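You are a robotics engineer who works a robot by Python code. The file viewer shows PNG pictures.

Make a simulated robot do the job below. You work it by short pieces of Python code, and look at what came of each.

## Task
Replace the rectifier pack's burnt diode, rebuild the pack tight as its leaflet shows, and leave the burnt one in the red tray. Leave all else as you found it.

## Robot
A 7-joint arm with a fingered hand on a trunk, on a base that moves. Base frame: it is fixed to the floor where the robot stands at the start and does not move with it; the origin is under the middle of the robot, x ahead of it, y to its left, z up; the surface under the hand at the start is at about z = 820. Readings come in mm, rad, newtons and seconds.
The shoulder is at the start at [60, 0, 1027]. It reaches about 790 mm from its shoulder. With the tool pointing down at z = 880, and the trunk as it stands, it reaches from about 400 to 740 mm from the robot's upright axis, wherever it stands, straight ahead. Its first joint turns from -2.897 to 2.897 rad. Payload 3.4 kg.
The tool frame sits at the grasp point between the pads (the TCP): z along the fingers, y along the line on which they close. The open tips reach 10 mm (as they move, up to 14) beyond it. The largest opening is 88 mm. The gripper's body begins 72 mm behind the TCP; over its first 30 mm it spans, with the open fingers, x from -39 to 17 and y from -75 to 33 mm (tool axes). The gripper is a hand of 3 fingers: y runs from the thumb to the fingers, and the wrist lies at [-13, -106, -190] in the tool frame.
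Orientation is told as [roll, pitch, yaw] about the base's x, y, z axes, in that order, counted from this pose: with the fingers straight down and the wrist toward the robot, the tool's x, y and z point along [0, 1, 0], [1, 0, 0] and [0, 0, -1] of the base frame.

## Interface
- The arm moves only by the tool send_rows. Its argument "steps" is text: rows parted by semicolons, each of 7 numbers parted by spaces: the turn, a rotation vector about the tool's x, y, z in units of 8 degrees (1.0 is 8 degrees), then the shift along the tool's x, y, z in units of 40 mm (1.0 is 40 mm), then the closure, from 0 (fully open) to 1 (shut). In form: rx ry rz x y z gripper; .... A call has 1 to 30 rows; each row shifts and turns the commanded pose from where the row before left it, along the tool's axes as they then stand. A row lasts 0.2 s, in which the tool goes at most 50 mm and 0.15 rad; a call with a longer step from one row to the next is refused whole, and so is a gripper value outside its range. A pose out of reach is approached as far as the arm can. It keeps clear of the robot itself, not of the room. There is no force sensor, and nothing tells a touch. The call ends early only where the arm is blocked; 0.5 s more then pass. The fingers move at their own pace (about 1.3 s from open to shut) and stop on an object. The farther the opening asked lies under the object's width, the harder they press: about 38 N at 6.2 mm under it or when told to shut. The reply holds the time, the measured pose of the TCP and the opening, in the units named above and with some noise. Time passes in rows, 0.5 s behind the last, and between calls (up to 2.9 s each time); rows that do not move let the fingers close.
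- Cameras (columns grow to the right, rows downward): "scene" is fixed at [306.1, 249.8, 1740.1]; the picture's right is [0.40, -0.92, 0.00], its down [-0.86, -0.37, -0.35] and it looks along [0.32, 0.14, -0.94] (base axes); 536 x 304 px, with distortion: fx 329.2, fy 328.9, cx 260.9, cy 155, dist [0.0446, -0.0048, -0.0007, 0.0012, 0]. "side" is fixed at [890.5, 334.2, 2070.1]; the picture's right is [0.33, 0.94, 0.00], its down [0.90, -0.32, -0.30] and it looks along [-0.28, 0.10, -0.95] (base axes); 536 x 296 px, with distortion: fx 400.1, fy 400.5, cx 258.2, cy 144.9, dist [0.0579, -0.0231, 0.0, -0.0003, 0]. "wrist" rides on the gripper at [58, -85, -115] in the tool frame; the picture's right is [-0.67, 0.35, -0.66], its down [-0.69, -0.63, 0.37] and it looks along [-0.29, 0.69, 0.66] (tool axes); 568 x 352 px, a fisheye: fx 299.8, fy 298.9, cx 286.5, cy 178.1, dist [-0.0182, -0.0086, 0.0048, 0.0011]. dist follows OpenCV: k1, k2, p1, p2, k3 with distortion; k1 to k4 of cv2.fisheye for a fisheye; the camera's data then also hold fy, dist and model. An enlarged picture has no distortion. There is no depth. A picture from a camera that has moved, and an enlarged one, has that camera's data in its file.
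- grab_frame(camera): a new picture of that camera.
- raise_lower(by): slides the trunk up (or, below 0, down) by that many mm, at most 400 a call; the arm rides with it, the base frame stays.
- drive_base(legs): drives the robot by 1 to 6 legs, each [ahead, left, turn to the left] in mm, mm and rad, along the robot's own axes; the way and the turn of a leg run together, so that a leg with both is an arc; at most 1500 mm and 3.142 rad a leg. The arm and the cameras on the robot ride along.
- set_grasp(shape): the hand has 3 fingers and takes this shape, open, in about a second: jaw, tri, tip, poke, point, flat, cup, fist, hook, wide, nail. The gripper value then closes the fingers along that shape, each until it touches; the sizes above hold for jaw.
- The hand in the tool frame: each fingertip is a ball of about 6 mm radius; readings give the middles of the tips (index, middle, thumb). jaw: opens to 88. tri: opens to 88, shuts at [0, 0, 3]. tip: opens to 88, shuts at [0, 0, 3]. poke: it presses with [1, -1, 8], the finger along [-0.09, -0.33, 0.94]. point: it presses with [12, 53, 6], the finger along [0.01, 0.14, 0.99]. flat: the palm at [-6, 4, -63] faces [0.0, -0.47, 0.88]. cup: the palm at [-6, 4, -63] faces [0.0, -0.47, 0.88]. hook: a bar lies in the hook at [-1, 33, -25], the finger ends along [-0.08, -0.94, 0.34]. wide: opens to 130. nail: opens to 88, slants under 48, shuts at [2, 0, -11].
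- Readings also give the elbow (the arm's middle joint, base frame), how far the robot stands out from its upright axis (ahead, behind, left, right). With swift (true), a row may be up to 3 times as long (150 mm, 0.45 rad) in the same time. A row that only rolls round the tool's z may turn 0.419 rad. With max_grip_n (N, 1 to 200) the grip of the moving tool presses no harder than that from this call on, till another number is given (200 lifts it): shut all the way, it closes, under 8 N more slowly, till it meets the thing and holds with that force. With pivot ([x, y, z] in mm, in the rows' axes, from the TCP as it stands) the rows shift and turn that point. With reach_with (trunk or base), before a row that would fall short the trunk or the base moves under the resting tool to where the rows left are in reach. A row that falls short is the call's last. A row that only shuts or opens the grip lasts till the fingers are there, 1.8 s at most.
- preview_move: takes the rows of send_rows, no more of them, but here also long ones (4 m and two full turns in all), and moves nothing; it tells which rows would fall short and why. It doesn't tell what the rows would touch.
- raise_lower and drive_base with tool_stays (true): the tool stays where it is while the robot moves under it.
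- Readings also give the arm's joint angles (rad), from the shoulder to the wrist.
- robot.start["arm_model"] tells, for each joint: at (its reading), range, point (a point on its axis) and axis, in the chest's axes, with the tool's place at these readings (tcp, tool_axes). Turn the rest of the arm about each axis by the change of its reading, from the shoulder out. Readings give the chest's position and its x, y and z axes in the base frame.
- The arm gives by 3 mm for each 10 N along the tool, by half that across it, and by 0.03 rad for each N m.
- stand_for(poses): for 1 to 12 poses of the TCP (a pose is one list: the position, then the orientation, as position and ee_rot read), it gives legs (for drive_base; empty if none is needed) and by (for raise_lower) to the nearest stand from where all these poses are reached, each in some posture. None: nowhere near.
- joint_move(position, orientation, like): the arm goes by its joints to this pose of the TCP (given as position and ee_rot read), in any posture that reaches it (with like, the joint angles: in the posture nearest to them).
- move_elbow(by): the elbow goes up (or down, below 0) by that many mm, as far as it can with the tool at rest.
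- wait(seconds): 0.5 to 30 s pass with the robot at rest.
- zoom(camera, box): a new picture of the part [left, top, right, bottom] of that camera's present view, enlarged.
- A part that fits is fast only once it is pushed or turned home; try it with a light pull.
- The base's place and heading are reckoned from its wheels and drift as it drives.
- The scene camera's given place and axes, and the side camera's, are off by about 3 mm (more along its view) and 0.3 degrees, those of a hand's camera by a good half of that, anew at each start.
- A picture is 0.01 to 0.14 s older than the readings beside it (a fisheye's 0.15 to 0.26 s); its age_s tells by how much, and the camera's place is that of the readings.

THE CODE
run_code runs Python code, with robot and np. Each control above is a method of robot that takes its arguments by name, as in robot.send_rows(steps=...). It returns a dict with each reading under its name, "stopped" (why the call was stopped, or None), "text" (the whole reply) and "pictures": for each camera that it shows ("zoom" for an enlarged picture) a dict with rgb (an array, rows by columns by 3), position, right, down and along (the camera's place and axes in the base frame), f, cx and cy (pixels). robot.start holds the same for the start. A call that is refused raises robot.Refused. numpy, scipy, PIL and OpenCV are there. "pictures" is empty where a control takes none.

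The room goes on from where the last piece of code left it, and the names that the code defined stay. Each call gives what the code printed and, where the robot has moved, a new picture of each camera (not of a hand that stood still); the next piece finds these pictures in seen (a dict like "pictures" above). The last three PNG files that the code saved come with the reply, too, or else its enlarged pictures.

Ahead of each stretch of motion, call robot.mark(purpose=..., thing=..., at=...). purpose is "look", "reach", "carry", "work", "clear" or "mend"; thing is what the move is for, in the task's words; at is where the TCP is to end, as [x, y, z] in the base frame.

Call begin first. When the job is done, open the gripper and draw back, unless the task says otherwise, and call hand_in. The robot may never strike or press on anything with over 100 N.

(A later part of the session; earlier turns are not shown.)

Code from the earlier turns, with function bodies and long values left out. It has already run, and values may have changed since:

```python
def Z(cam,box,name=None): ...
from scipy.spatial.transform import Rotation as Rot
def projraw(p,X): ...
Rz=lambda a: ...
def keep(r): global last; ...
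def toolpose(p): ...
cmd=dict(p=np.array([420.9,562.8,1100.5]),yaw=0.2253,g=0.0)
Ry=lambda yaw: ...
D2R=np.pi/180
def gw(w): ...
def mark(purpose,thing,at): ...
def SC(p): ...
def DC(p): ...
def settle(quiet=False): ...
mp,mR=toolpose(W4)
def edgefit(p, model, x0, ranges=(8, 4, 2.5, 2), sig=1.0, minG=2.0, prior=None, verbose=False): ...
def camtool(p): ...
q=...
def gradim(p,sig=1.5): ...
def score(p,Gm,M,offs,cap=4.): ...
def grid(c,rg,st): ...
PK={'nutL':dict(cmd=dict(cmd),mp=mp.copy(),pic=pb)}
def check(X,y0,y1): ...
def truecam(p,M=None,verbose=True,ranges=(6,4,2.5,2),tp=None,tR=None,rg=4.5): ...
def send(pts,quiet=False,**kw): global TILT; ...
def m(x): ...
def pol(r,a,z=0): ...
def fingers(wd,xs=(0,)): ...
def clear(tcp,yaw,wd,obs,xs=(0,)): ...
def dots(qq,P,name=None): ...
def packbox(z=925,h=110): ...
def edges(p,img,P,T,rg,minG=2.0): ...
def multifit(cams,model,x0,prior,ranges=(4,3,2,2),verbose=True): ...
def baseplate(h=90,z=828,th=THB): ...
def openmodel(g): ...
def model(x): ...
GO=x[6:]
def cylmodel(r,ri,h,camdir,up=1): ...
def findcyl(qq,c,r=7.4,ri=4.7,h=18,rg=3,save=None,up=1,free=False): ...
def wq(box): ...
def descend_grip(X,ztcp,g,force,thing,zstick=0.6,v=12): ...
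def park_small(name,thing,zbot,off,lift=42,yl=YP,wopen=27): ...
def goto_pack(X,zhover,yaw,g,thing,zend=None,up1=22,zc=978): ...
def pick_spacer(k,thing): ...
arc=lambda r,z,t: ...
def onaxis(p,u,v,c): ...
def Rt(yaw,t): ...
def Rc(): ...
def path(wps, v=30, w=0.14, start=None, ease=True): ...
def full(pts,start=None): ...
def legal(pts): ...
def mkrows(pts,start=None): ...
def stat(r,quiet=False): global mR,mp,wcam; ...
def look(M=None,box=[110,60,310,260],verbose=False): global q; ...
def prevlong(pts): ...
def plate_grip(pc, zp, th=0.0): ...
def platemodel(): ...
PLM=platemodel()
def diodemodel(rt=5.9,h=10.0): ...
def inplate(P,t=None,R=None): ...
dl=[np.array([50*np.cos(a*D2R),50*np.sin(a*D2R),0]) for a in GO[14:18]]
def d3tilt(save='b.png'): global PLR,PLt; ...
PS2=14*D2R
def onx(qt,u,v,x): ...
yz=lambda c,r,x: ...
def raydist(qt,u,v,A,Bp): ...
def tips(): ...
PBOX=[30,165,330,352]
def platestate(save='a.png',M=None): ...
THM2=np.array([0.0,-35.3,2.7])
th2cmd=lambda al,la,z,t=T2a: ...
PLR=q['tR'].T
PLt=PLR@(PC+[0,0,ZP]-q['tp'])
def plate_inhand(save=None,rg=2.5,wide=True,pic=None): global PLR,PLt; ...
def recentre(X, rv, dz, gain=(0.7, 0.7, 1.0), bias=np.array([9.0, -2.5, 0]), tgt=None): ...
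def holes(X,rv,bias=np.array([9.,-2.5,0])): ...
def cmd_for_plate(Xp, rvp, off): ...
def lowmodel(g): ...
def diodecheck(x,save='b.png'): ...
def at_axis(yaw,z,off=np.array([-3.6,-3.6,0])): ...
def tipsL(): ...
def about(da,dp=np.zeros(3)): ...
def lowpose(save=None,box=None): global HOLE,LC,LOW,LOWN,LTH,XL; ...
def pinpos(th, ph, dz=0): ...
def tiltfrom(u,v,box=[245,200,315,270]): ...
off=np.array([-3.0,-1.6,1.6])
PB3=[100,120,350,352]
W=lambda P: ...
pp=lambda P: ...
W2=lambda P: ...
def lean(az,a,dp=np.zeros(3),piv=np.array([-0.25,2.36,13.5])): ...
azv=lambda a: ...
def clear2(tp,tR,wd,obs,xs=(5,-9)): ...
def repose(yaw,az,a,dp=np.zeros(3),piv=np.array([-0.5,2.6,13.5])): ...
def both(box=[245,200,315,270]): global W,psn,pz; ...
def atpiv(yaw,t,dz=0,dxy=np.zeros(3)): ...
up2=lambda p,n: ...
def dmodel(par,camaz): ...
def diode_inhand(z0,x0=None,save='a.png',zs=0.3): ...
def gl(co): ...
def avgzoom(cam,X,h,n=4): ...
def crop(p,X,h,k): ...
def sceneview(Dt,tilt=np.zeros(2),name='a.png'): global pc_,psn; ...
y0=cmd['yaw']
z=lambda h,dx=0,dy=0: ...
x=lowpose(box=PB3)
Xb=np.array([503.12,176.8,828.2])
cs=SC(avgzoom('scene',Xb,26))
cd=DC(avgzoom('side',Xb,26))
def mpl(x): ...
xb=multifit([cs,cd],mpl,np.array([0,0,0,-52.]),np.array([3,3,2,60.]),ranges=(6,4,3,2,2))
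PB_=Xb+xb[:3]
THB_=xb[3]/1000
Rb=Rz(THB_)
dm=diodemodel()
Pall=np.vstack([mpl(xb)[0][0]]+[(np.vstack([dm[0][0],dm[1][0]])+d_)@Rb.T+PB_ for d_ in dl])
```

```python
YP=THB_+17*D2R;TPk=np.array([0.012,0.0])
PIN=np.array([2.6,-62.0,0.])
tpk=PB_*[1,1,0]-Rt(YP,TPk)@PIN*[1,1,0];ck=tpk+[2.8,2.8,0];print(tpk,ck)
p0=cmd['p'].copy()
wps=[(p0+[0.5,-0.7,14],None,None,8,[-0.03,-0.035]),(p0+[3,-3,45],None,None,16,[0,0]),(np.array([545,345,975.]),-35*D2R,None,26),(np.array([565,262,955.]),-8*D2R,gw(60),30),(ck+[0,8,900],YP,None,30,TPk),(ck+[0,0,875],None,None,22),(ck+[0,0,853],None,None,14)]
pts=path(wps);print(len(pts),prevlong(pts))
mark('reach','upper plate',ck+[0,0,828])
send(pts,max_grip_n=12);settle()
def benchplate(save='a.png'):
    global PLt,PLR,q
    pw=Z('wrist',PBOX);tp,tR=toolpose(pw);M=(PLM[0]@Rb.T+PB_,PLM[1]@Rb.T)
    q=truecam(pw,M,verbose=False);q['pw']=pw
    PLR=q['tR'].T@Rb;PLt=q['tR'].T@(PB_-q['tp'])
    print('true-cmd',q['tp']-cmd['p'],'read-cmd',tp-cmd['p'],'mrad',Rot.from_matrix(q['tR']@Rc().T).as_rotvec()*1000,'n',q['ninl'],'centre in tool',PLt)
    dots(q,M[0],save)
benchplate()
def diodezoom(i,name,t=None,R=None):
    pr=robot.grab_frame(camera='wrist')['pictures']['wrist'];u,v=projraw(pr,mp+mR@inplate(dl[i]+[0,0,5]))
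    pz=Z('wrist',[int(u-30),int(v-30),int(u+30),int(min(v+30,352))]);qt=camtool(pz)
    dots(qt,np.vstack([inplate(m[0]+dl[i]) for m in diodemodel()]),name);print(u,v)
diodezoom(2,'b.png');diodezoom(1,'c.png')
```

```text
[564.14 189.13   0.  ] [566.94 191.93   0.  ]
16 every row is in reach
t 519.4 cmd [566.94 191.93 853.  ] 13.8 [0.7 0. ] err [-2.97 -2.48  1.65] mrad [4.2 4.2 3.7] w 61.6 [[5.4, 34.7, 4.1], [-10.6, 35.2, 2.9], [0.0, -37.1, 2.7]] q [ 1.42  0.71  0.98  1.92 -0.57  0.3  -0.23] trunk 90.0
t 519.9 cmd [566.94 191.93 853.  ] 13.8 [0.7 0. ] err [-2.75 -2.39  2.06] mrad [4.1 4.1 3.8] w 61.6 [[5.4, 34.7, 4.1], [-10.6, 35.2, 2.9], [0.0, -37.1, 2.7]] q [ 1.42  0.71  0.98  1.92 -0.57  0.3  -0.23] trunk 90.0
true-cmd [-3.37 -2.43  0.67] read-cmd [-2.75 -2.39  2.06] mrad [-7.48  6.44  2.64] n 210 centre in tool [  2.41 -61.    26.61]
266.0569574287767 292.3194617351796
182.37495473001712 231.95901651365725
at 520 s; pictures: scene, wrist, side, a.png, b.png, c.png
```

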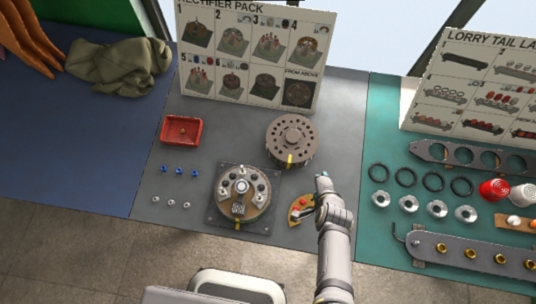

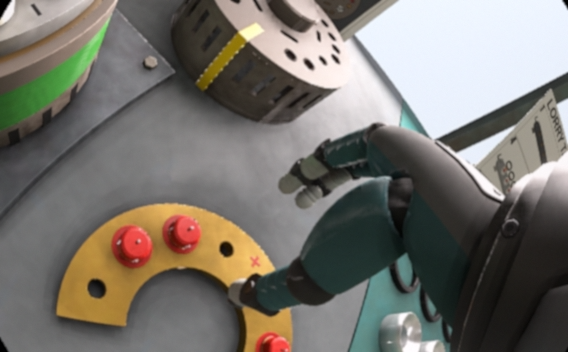

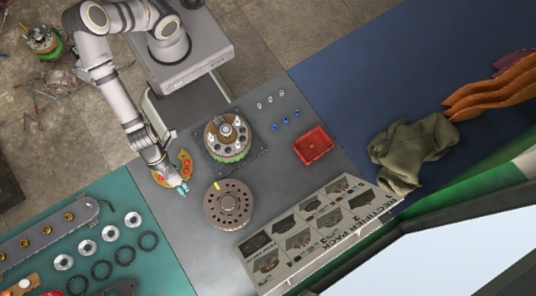

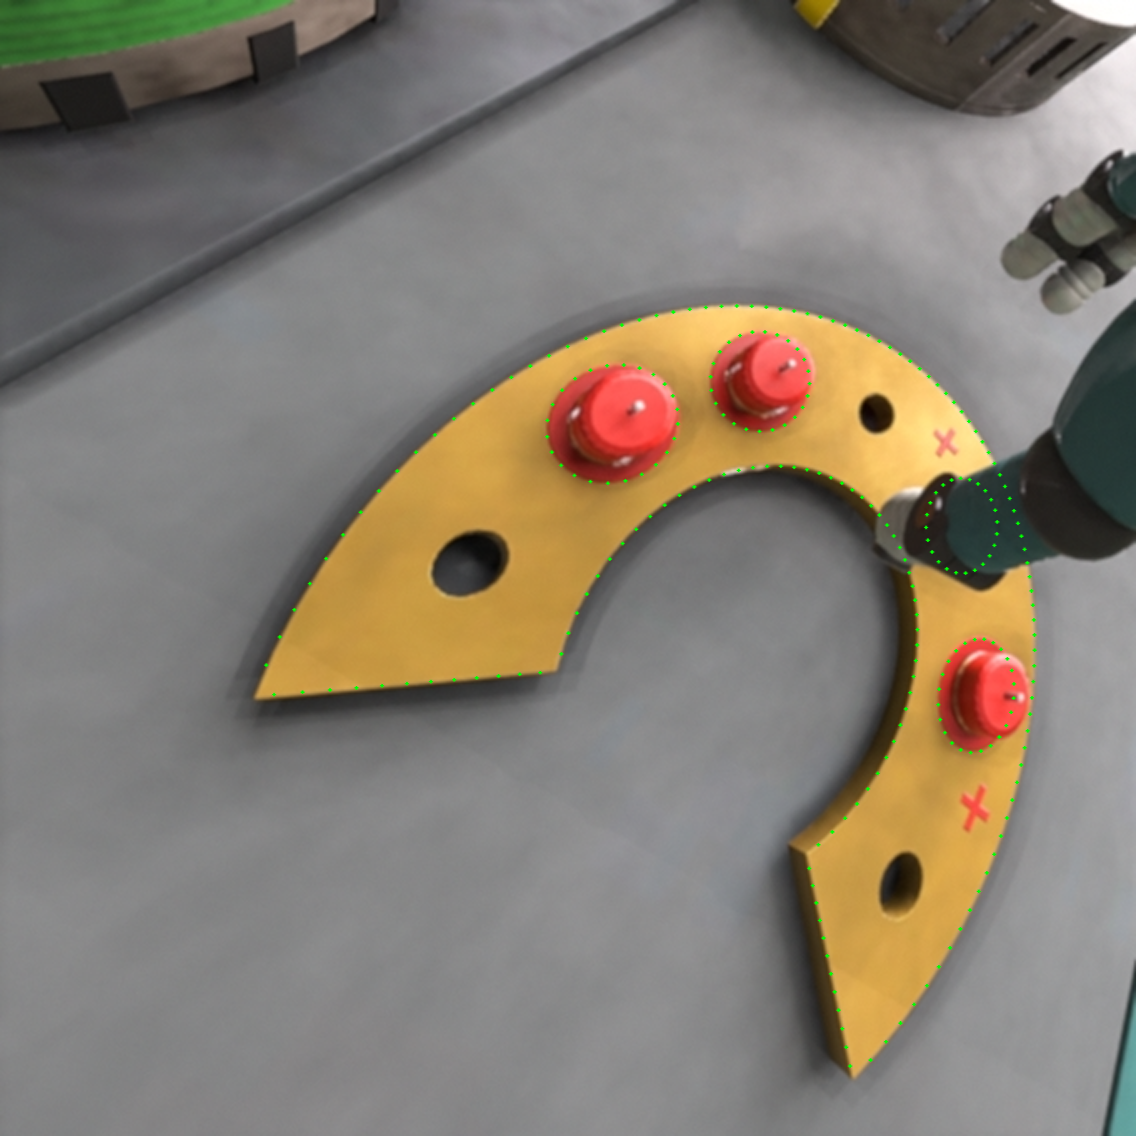

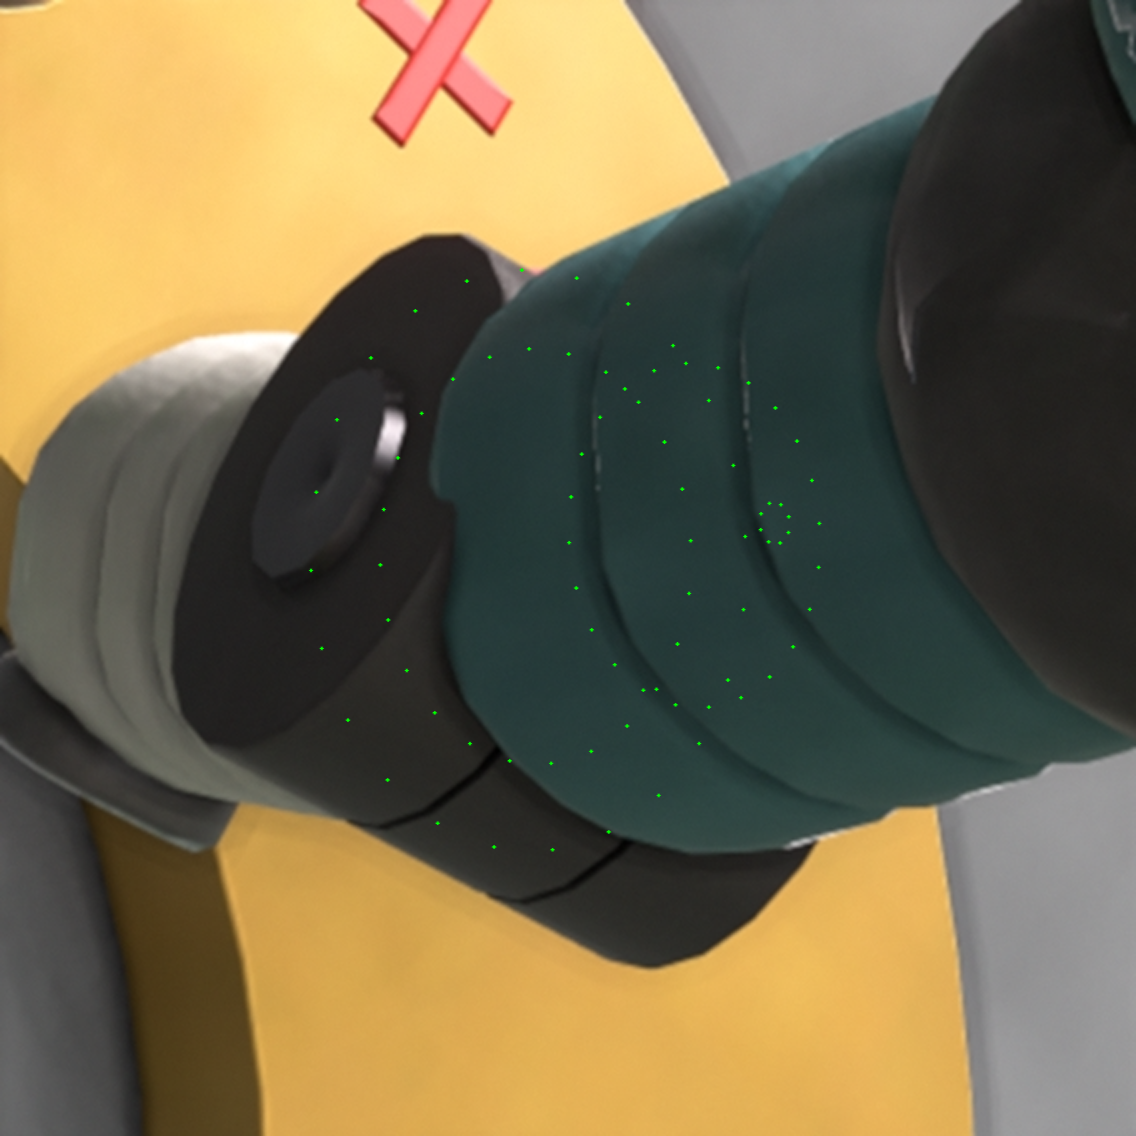

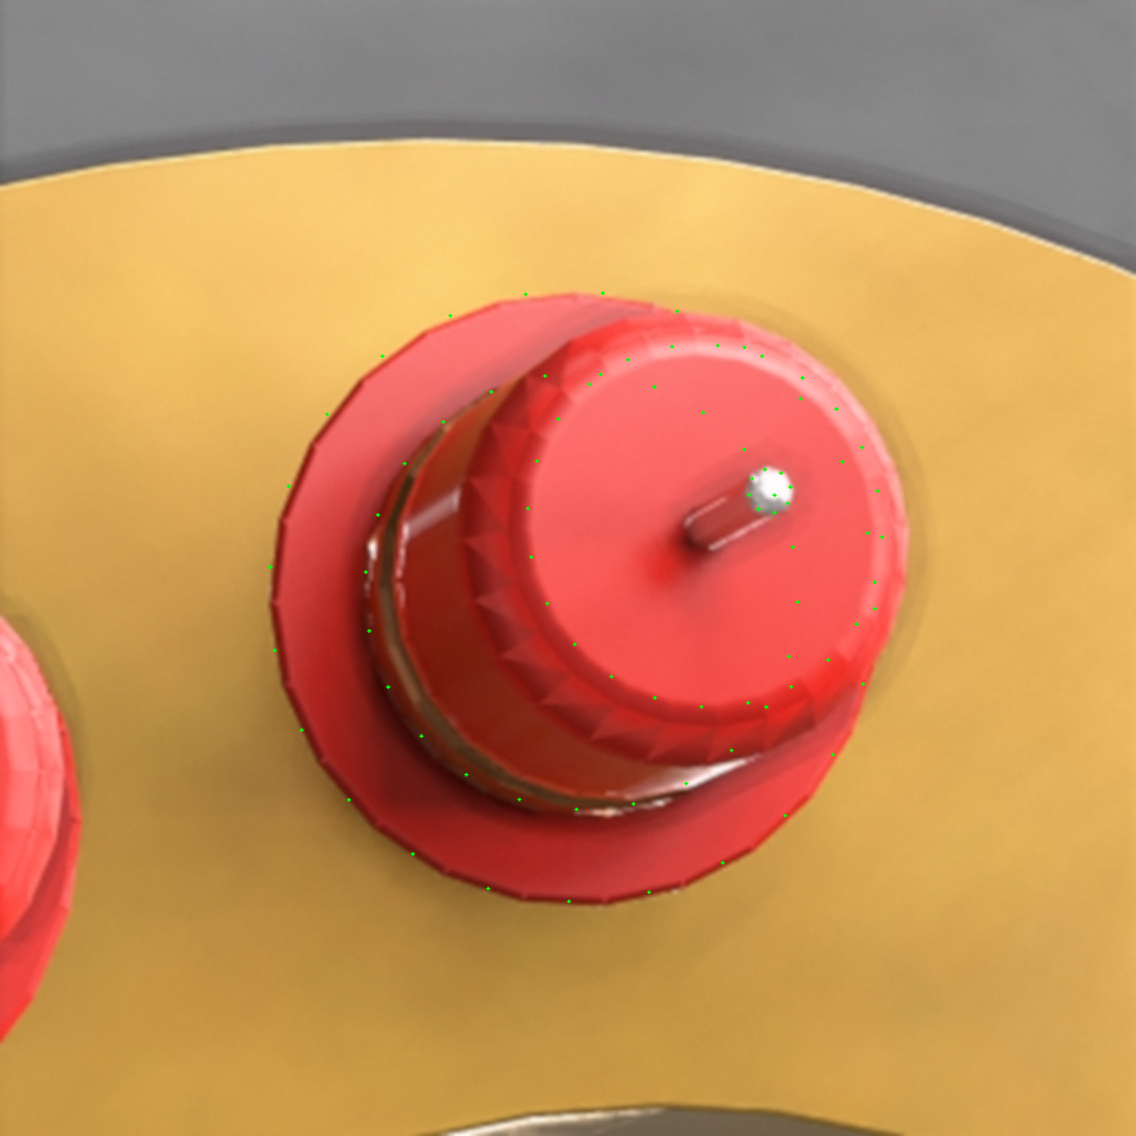

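```python
pg=cmd['p']+Ry(YP)@np.array([0,1.6,0]);pg[2]=828.2
mark('reach','upper plate',pg)
send(path([(pg+[0,0,8],None,None,10),(pg,None,None,4)]));settle()
benchplate();diodezoom(2,'b.png')
def ptips():
    ft=np.array(last['fingertips'])
    for nm,P in zip(('idx','mid','thumb'),ft):
        X=PLR.T@(P-PLt);print(nm,'r %.1f az %.1f z %.1f'%(np.hypot(*X[:2]),np.arctan2(X[1],X[0])/D2R,X[2]),end=' | ')
    print()
ptips()
```

```text
t 521.4 cmd [568.49 192.32 828.2 ] 13.8 [0.7 0. ] err [-3.43 -2.3   1.64] mrad [ 3.8 -4.   1.8] w 60.6 [[5.4, 35.7, 2.8], [-10.6, 35.2, 2.9], [0.0, -37.1, 2.7]] q [ 1.36  0.75  0.9   1.92 -0.6   0.23 -0.22] trunk 90.0
t 521.9 cmd [568.49 192.32 828.2 ] 13.8 [0.7 0. ] err [-2.69 -4.09  1.96] mrad [ 3.  -8.1  0.7] w 60.4 [[5.4, 35.7, 2.8], [-9.2, 36.0, 2.3], [0.0, -37.1, 2.7]] q [ 1.36  0.75  0.9   1.93 -0.6   0.22 -0.22] trunk 90.0
true-cmd [-3.39 -3.17  1.83] read-cmd [-2.69 -4.09  1.96] mrad [-2.83 -2.67  1.17] n 196 centre in tool [  2.9  -62.91   2.39]
292.8270305690716 290.6318344239371
idx r 98.6 az 18.5 z -1.4 | mid r 99.6 az 10.1 z -0.9 | thumb r 26.0 az 10.7 z -0.6 |
at 522 s; pictures: scene, wrist, side, a.png, b.png
```

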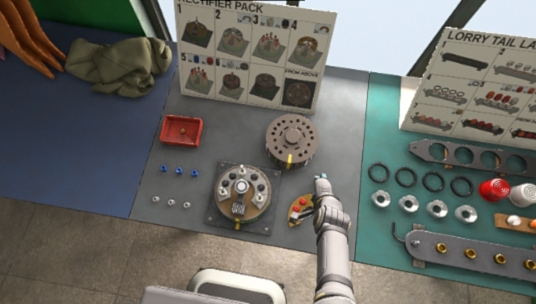

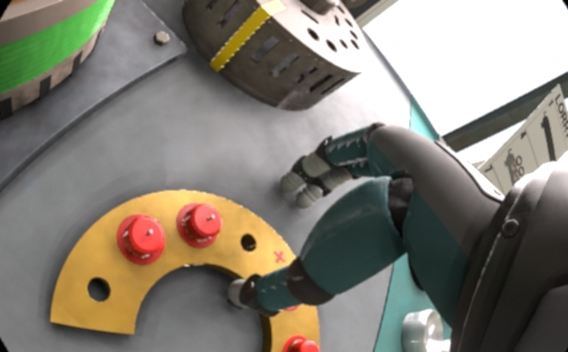

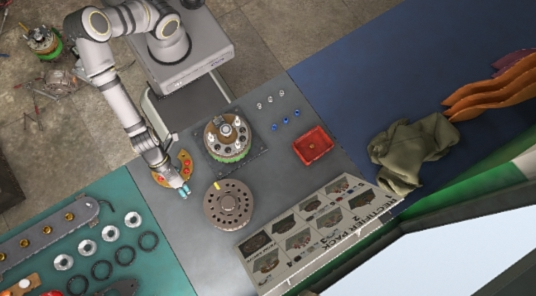

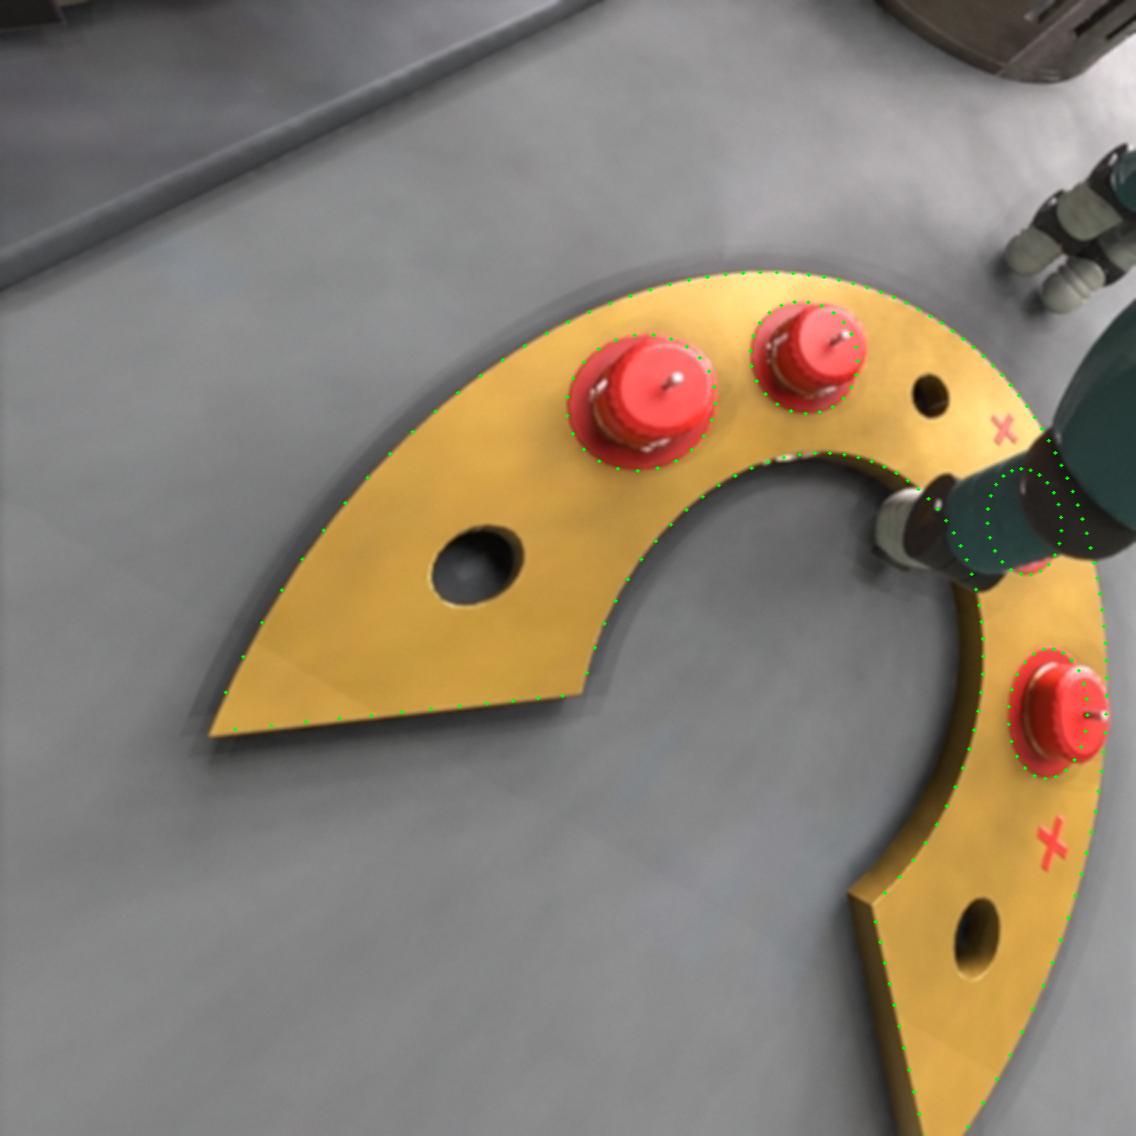

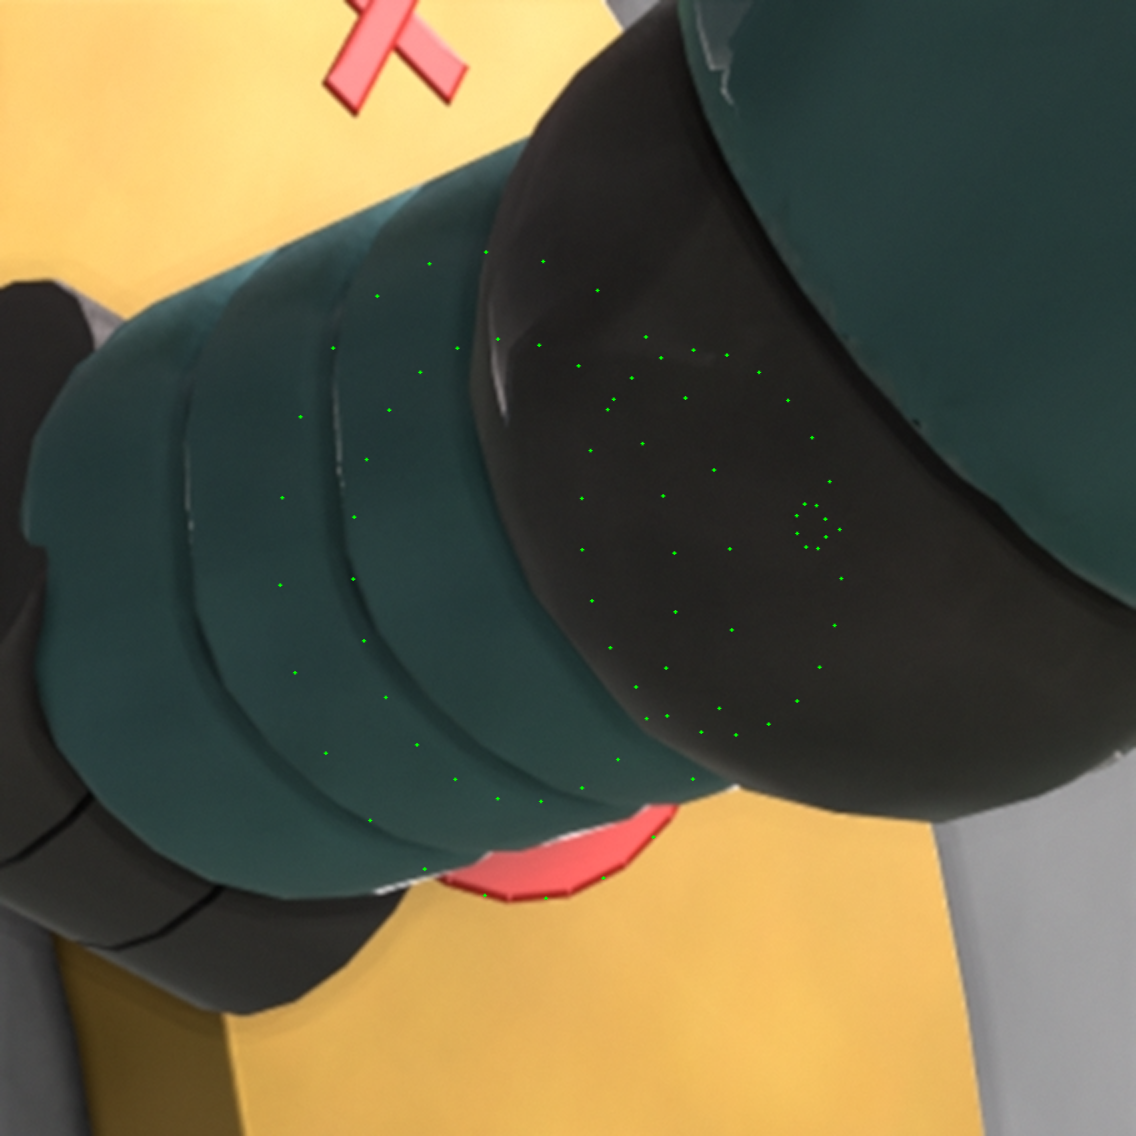

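```python
pg=cmd['p']+[0,0,-1.0]
send([(pg,YP,gw(60)),(pg,YP,1.0)],max_grip_n=14);settle()
plate_inhand('a.png',wide=False);ptips();print(PLt,Rot.from_matrix(mR@PLR).as_rotvec()*1000,mp+mR@PLt)
```

```text
t 525.0 cmd [568.49 192.32 827.2 ] 13.8 [0.7 0. ] err [-3.13 -2.7   2.65] mrad [ 5.7 -5.9  1.5] w 24.9 [[4.5, 5.0, 3.7], [-9.9, 4.8, 3.0], [-0.2, -35.4, 3.2]] q [ 1.36  0.75  0.9   1.92 -0.6   0.23 -0.22] trunk 90.0
t 525.5 cmd [568.49 192.32 827.2 ] 13.8 [0.7 0. ] err [-1.93 -2.78  2.22] mrad [ 4.1 -5.   1.4] w 19.3 [[9.1, 3.7, 2.6], [-7.8, 4.1, 3.5], [-0.6, -35.5, 3.1]] q [ 1.36  0.75  0.9   1.92 -0.6   0.23 -0.22] trunk 90.0
edgefit [ -0.41  -0.3   -0.76 -29.81   5.94 -16.71] n 155 / 260 inl 114 med 0.45
idx r 69.7 az 22.4 z -3.8 | mid r 70.2 az 8.5 z -4.6 | thumb r 30.1 az 12.2 z -2.7 | 
[  1.44 -65.66   1.62] [ 20.85 -29.2  -38.11] [502.47 175.13 828.21]
at 525 s; pictures: scene, wrist, side, a.png
```

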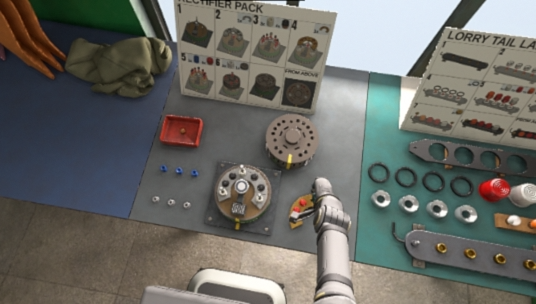

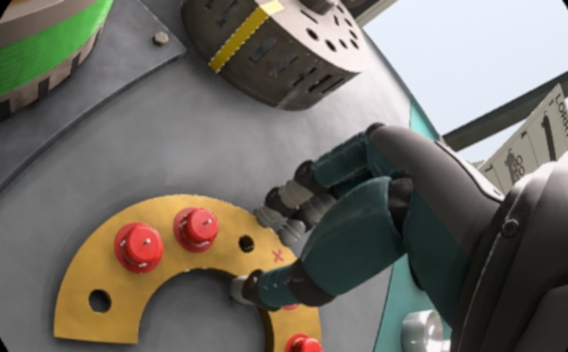

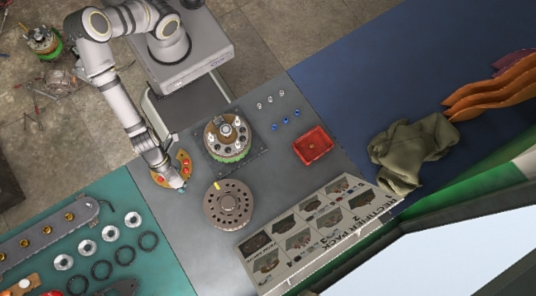

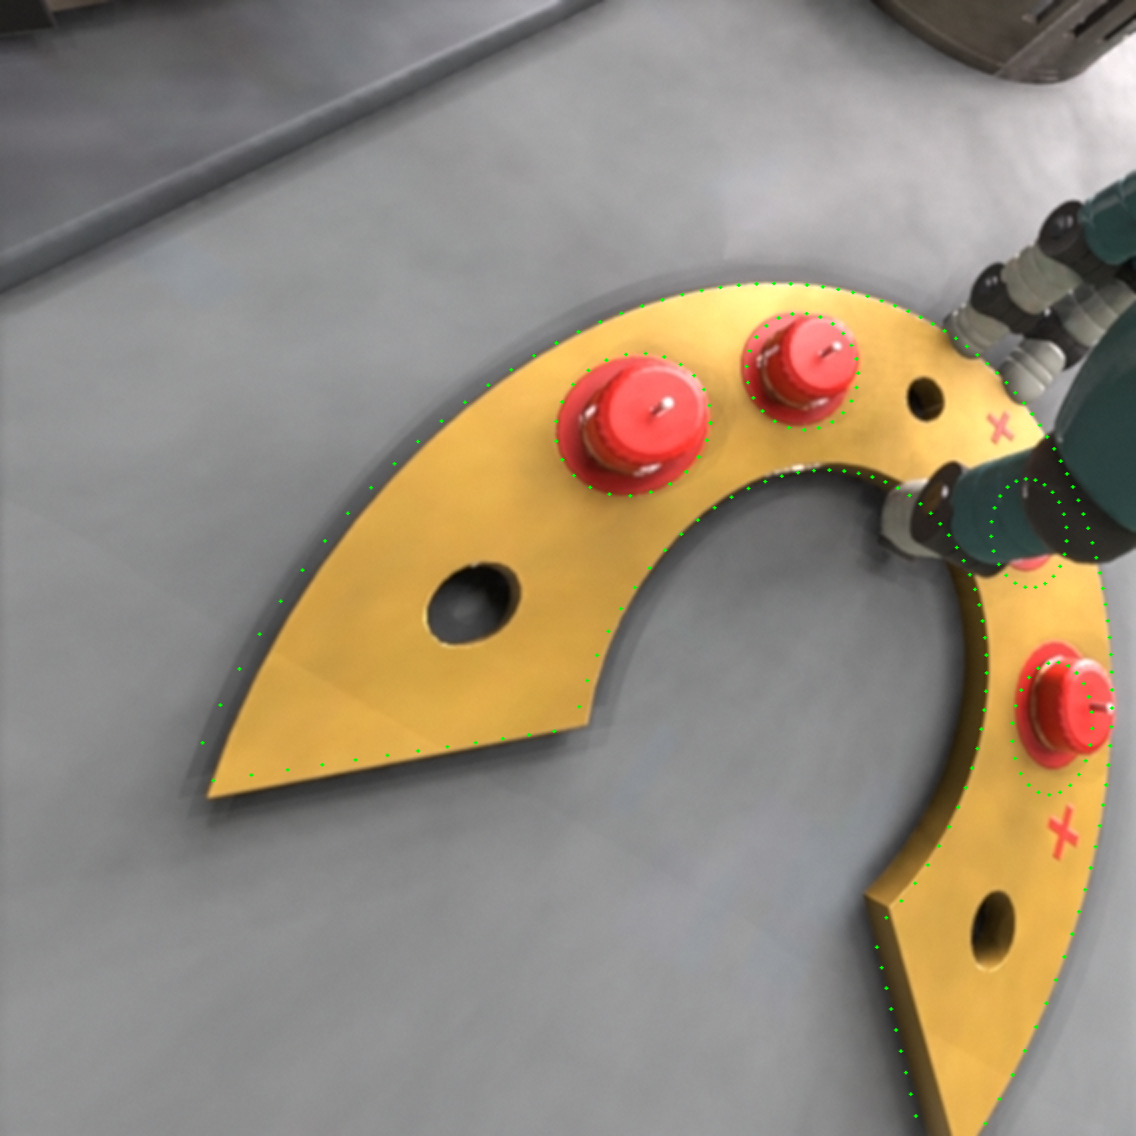

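```python
def plate_in2(save='a.png',tilts=(0,),yaws=np.arange(-120,121,12),prior=(3,3,3,40,40,40.)):
    global PLt,PLR
    p=Z('wrist',PBOX);qq=camtool(p);Gm=gradim(p,2.0);cand=[]
    piv=PLt+PLR@(48*np.array([np.cos(14*D2R),np.sin(14*D2R),0]));offs=grid([0,0,0],2.5,0.62)
    for a in tilts:
      for b in tilts:
        for c_ in yaws:
            dR=Rot.from_rotvec(np.array([a,b,c_])/1000).as_matrix();R=dR@PLR;t=piv+dR@(PLt-piv)
            s=score(qq,Gm,(PLM[0]@R.T+t,PLM[1]@R.T),offs,cap=3);cand.append((s.max(),t+offs[s.argmax()],R))
    cand.sort(key=lambda c:-c[0]);fits=[]
    for _,t,R in cand[:4]:
        def m(x):
            Rn=Rot.from_rotvec(x[3:]/1000).as_matrix()@R;return PLM[0]@Rn.T+t+x[:3],PLM[1]@Rn.T
        x,n=edgefit(qq,m,np.zeros(6),prior=np.array(prior),ranges=(6,4,2.5,2));fits.append((n,t+x[:3],Rot.from_rotvec(x[3:]/1000).as_matrix()@R))
    n,PLt,PLR=max(fits,key=lambda f:f[0]);print('inl',[f[0] for f in fits],'PLt',PLt)
    if save:dots(qq,inplate(PLM[0]),save)
PLR=q['tR'].T@Rb;PLt=q['tR'].T@(PB_-q['tp'])-[0,0,0.4]
plate_in2();ptips();print(Rot.from_matrix(mR@PLR).as_rotvec()*1000,mp+mR@PLt)
up2(Z('wrist',[225,170,335,320]),'b.png')
```

```text
inl [np.int64(188), np.int64(190), np.int64(189), np.int64(191)] PLt [  0.74 -63.59   2.87]
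idx r 67.8 az 21.1 z -0.4 | mid r 68.2 az 6.8 z -1.3 | thumb r 28.1 az 11.3 z -0.5 | 
[ 4.55 -3.29 -1.41] [504.65 174.94 826.95]
at 525 s; pictures: a.png, b.png
```

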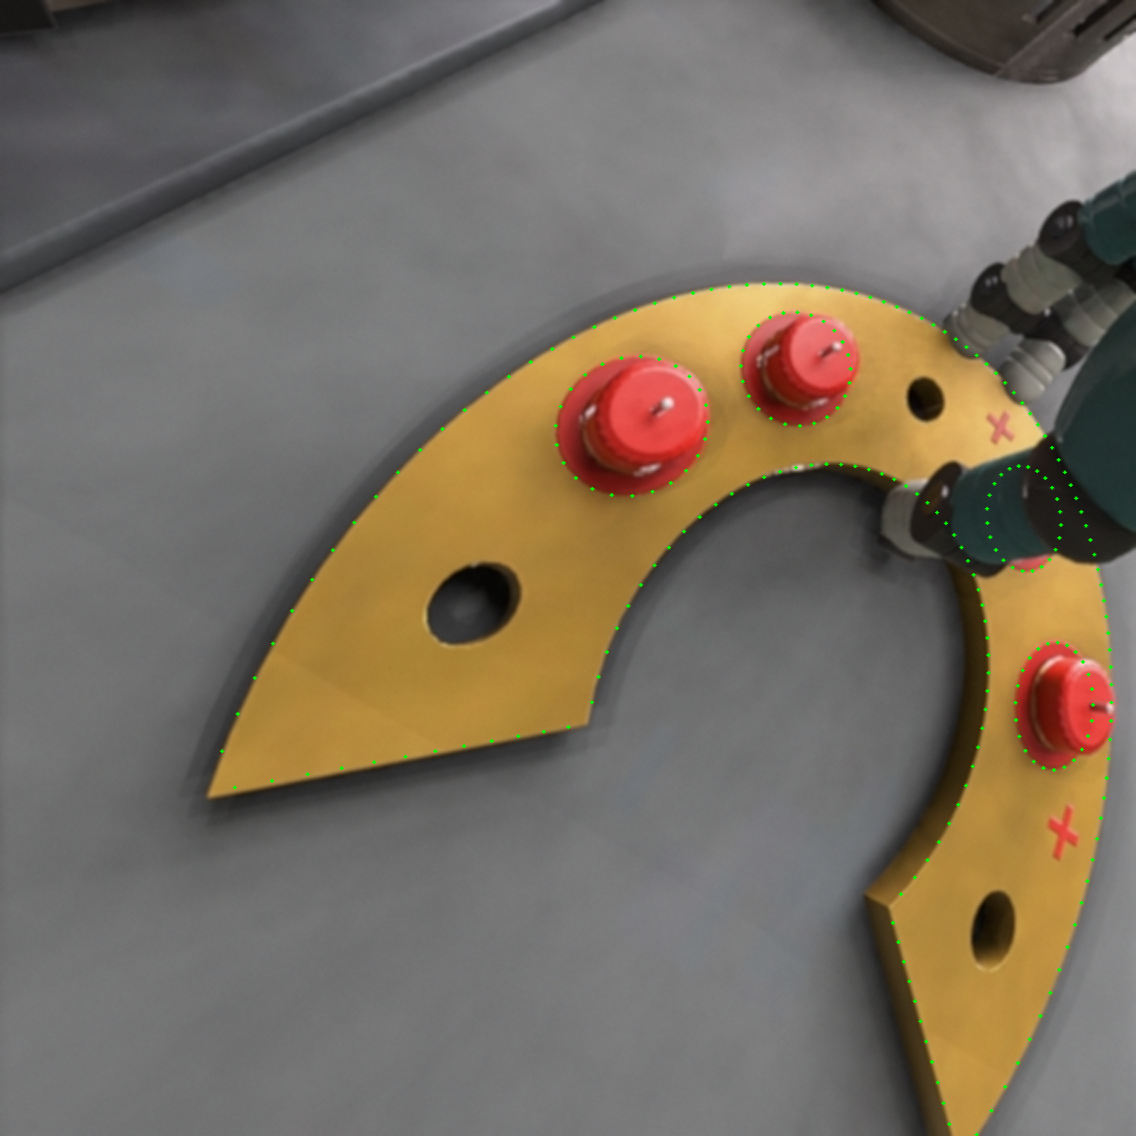

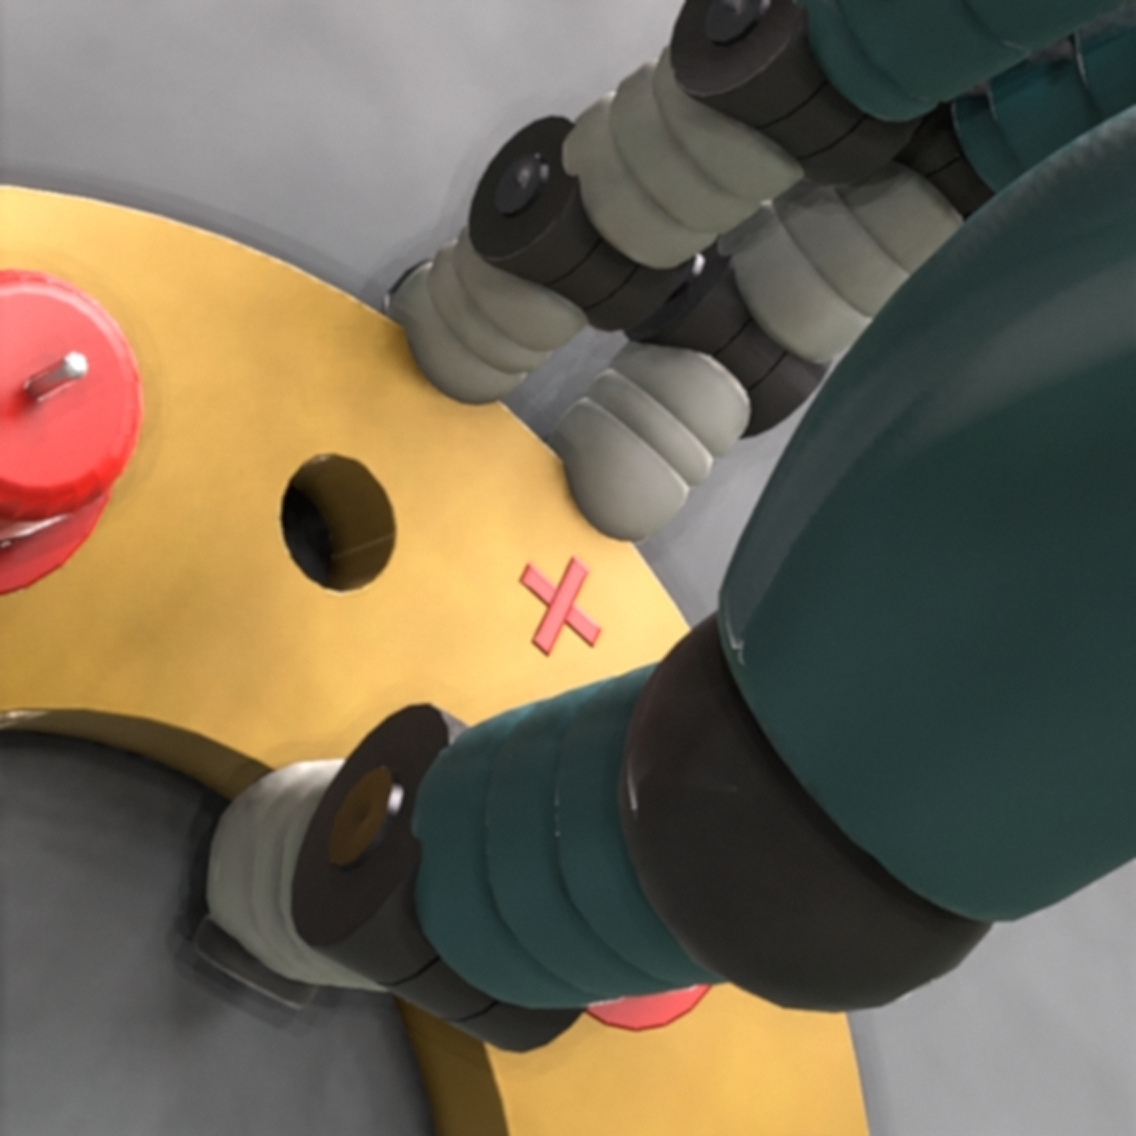

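```python
p1=cmd['p']+[0,0,14]
mark('carry','upper plate',[548,390,918])
send(path([(cmd['p']+[0,0,4],None,None,1.5),(p1,None,None,3.5)]),max_grip_n=14);settle()
plate_in2(tilts=(-60,-30,0,30,60),yaws=np.arange(-60,61,20));ptips();print(Rot.from_matrix(mR@PLR).as_rotvec()*1000,mp+mR@PLt)
up2(Z('wrist',[225,170,335,320]),'b.png')
```

```text
t 527.6 cmd [568.49 192.32 841.2 ] 13.8 [0.7 0. ] err [-1.5  -2.16  1.02] mrad [ 4.  -1.7  1.9] w 0.2 [[4.7, 3.3, 2.7], [-9.9, 1.7, 2.9], [0.4, -10.3, 3.1]] q [ 1.38  0.73  0.94  1.92 -0.58  0.26 -0.22] trunk 90.0
t 528.1 cmd [568.49 192.32 841.2 ] 13.8 [0.7 0. ] err [-1.59 -2.16  0.92] mrad [ 3.9 -1.7  2. ] w 0.2 [[5.8, -0.3, 2.5], [-8.8, 0.7, 2.8], [-0.3, -5.6, 3.0]] q [ 1.38  0.73  0.94  1.92 -0.58  0.26 -0.23] trunk 90.0
inl [np.int64(94), np.int64(79), np.int64(86), np.int64(91)] PLt [  4.34 -59.02   9.44]
idx r 59.0 az 16.2 z 3.6 | mid r 61.4 az 2.5 z 2.9 | thumb r 53.9 az 9.9 z 3.3 | 
[ -6.77 -50.84 -16.59] [508.49 180.14 833.24]
at 529 s; pictures: scene, wrist, side, a.png, b.png
```

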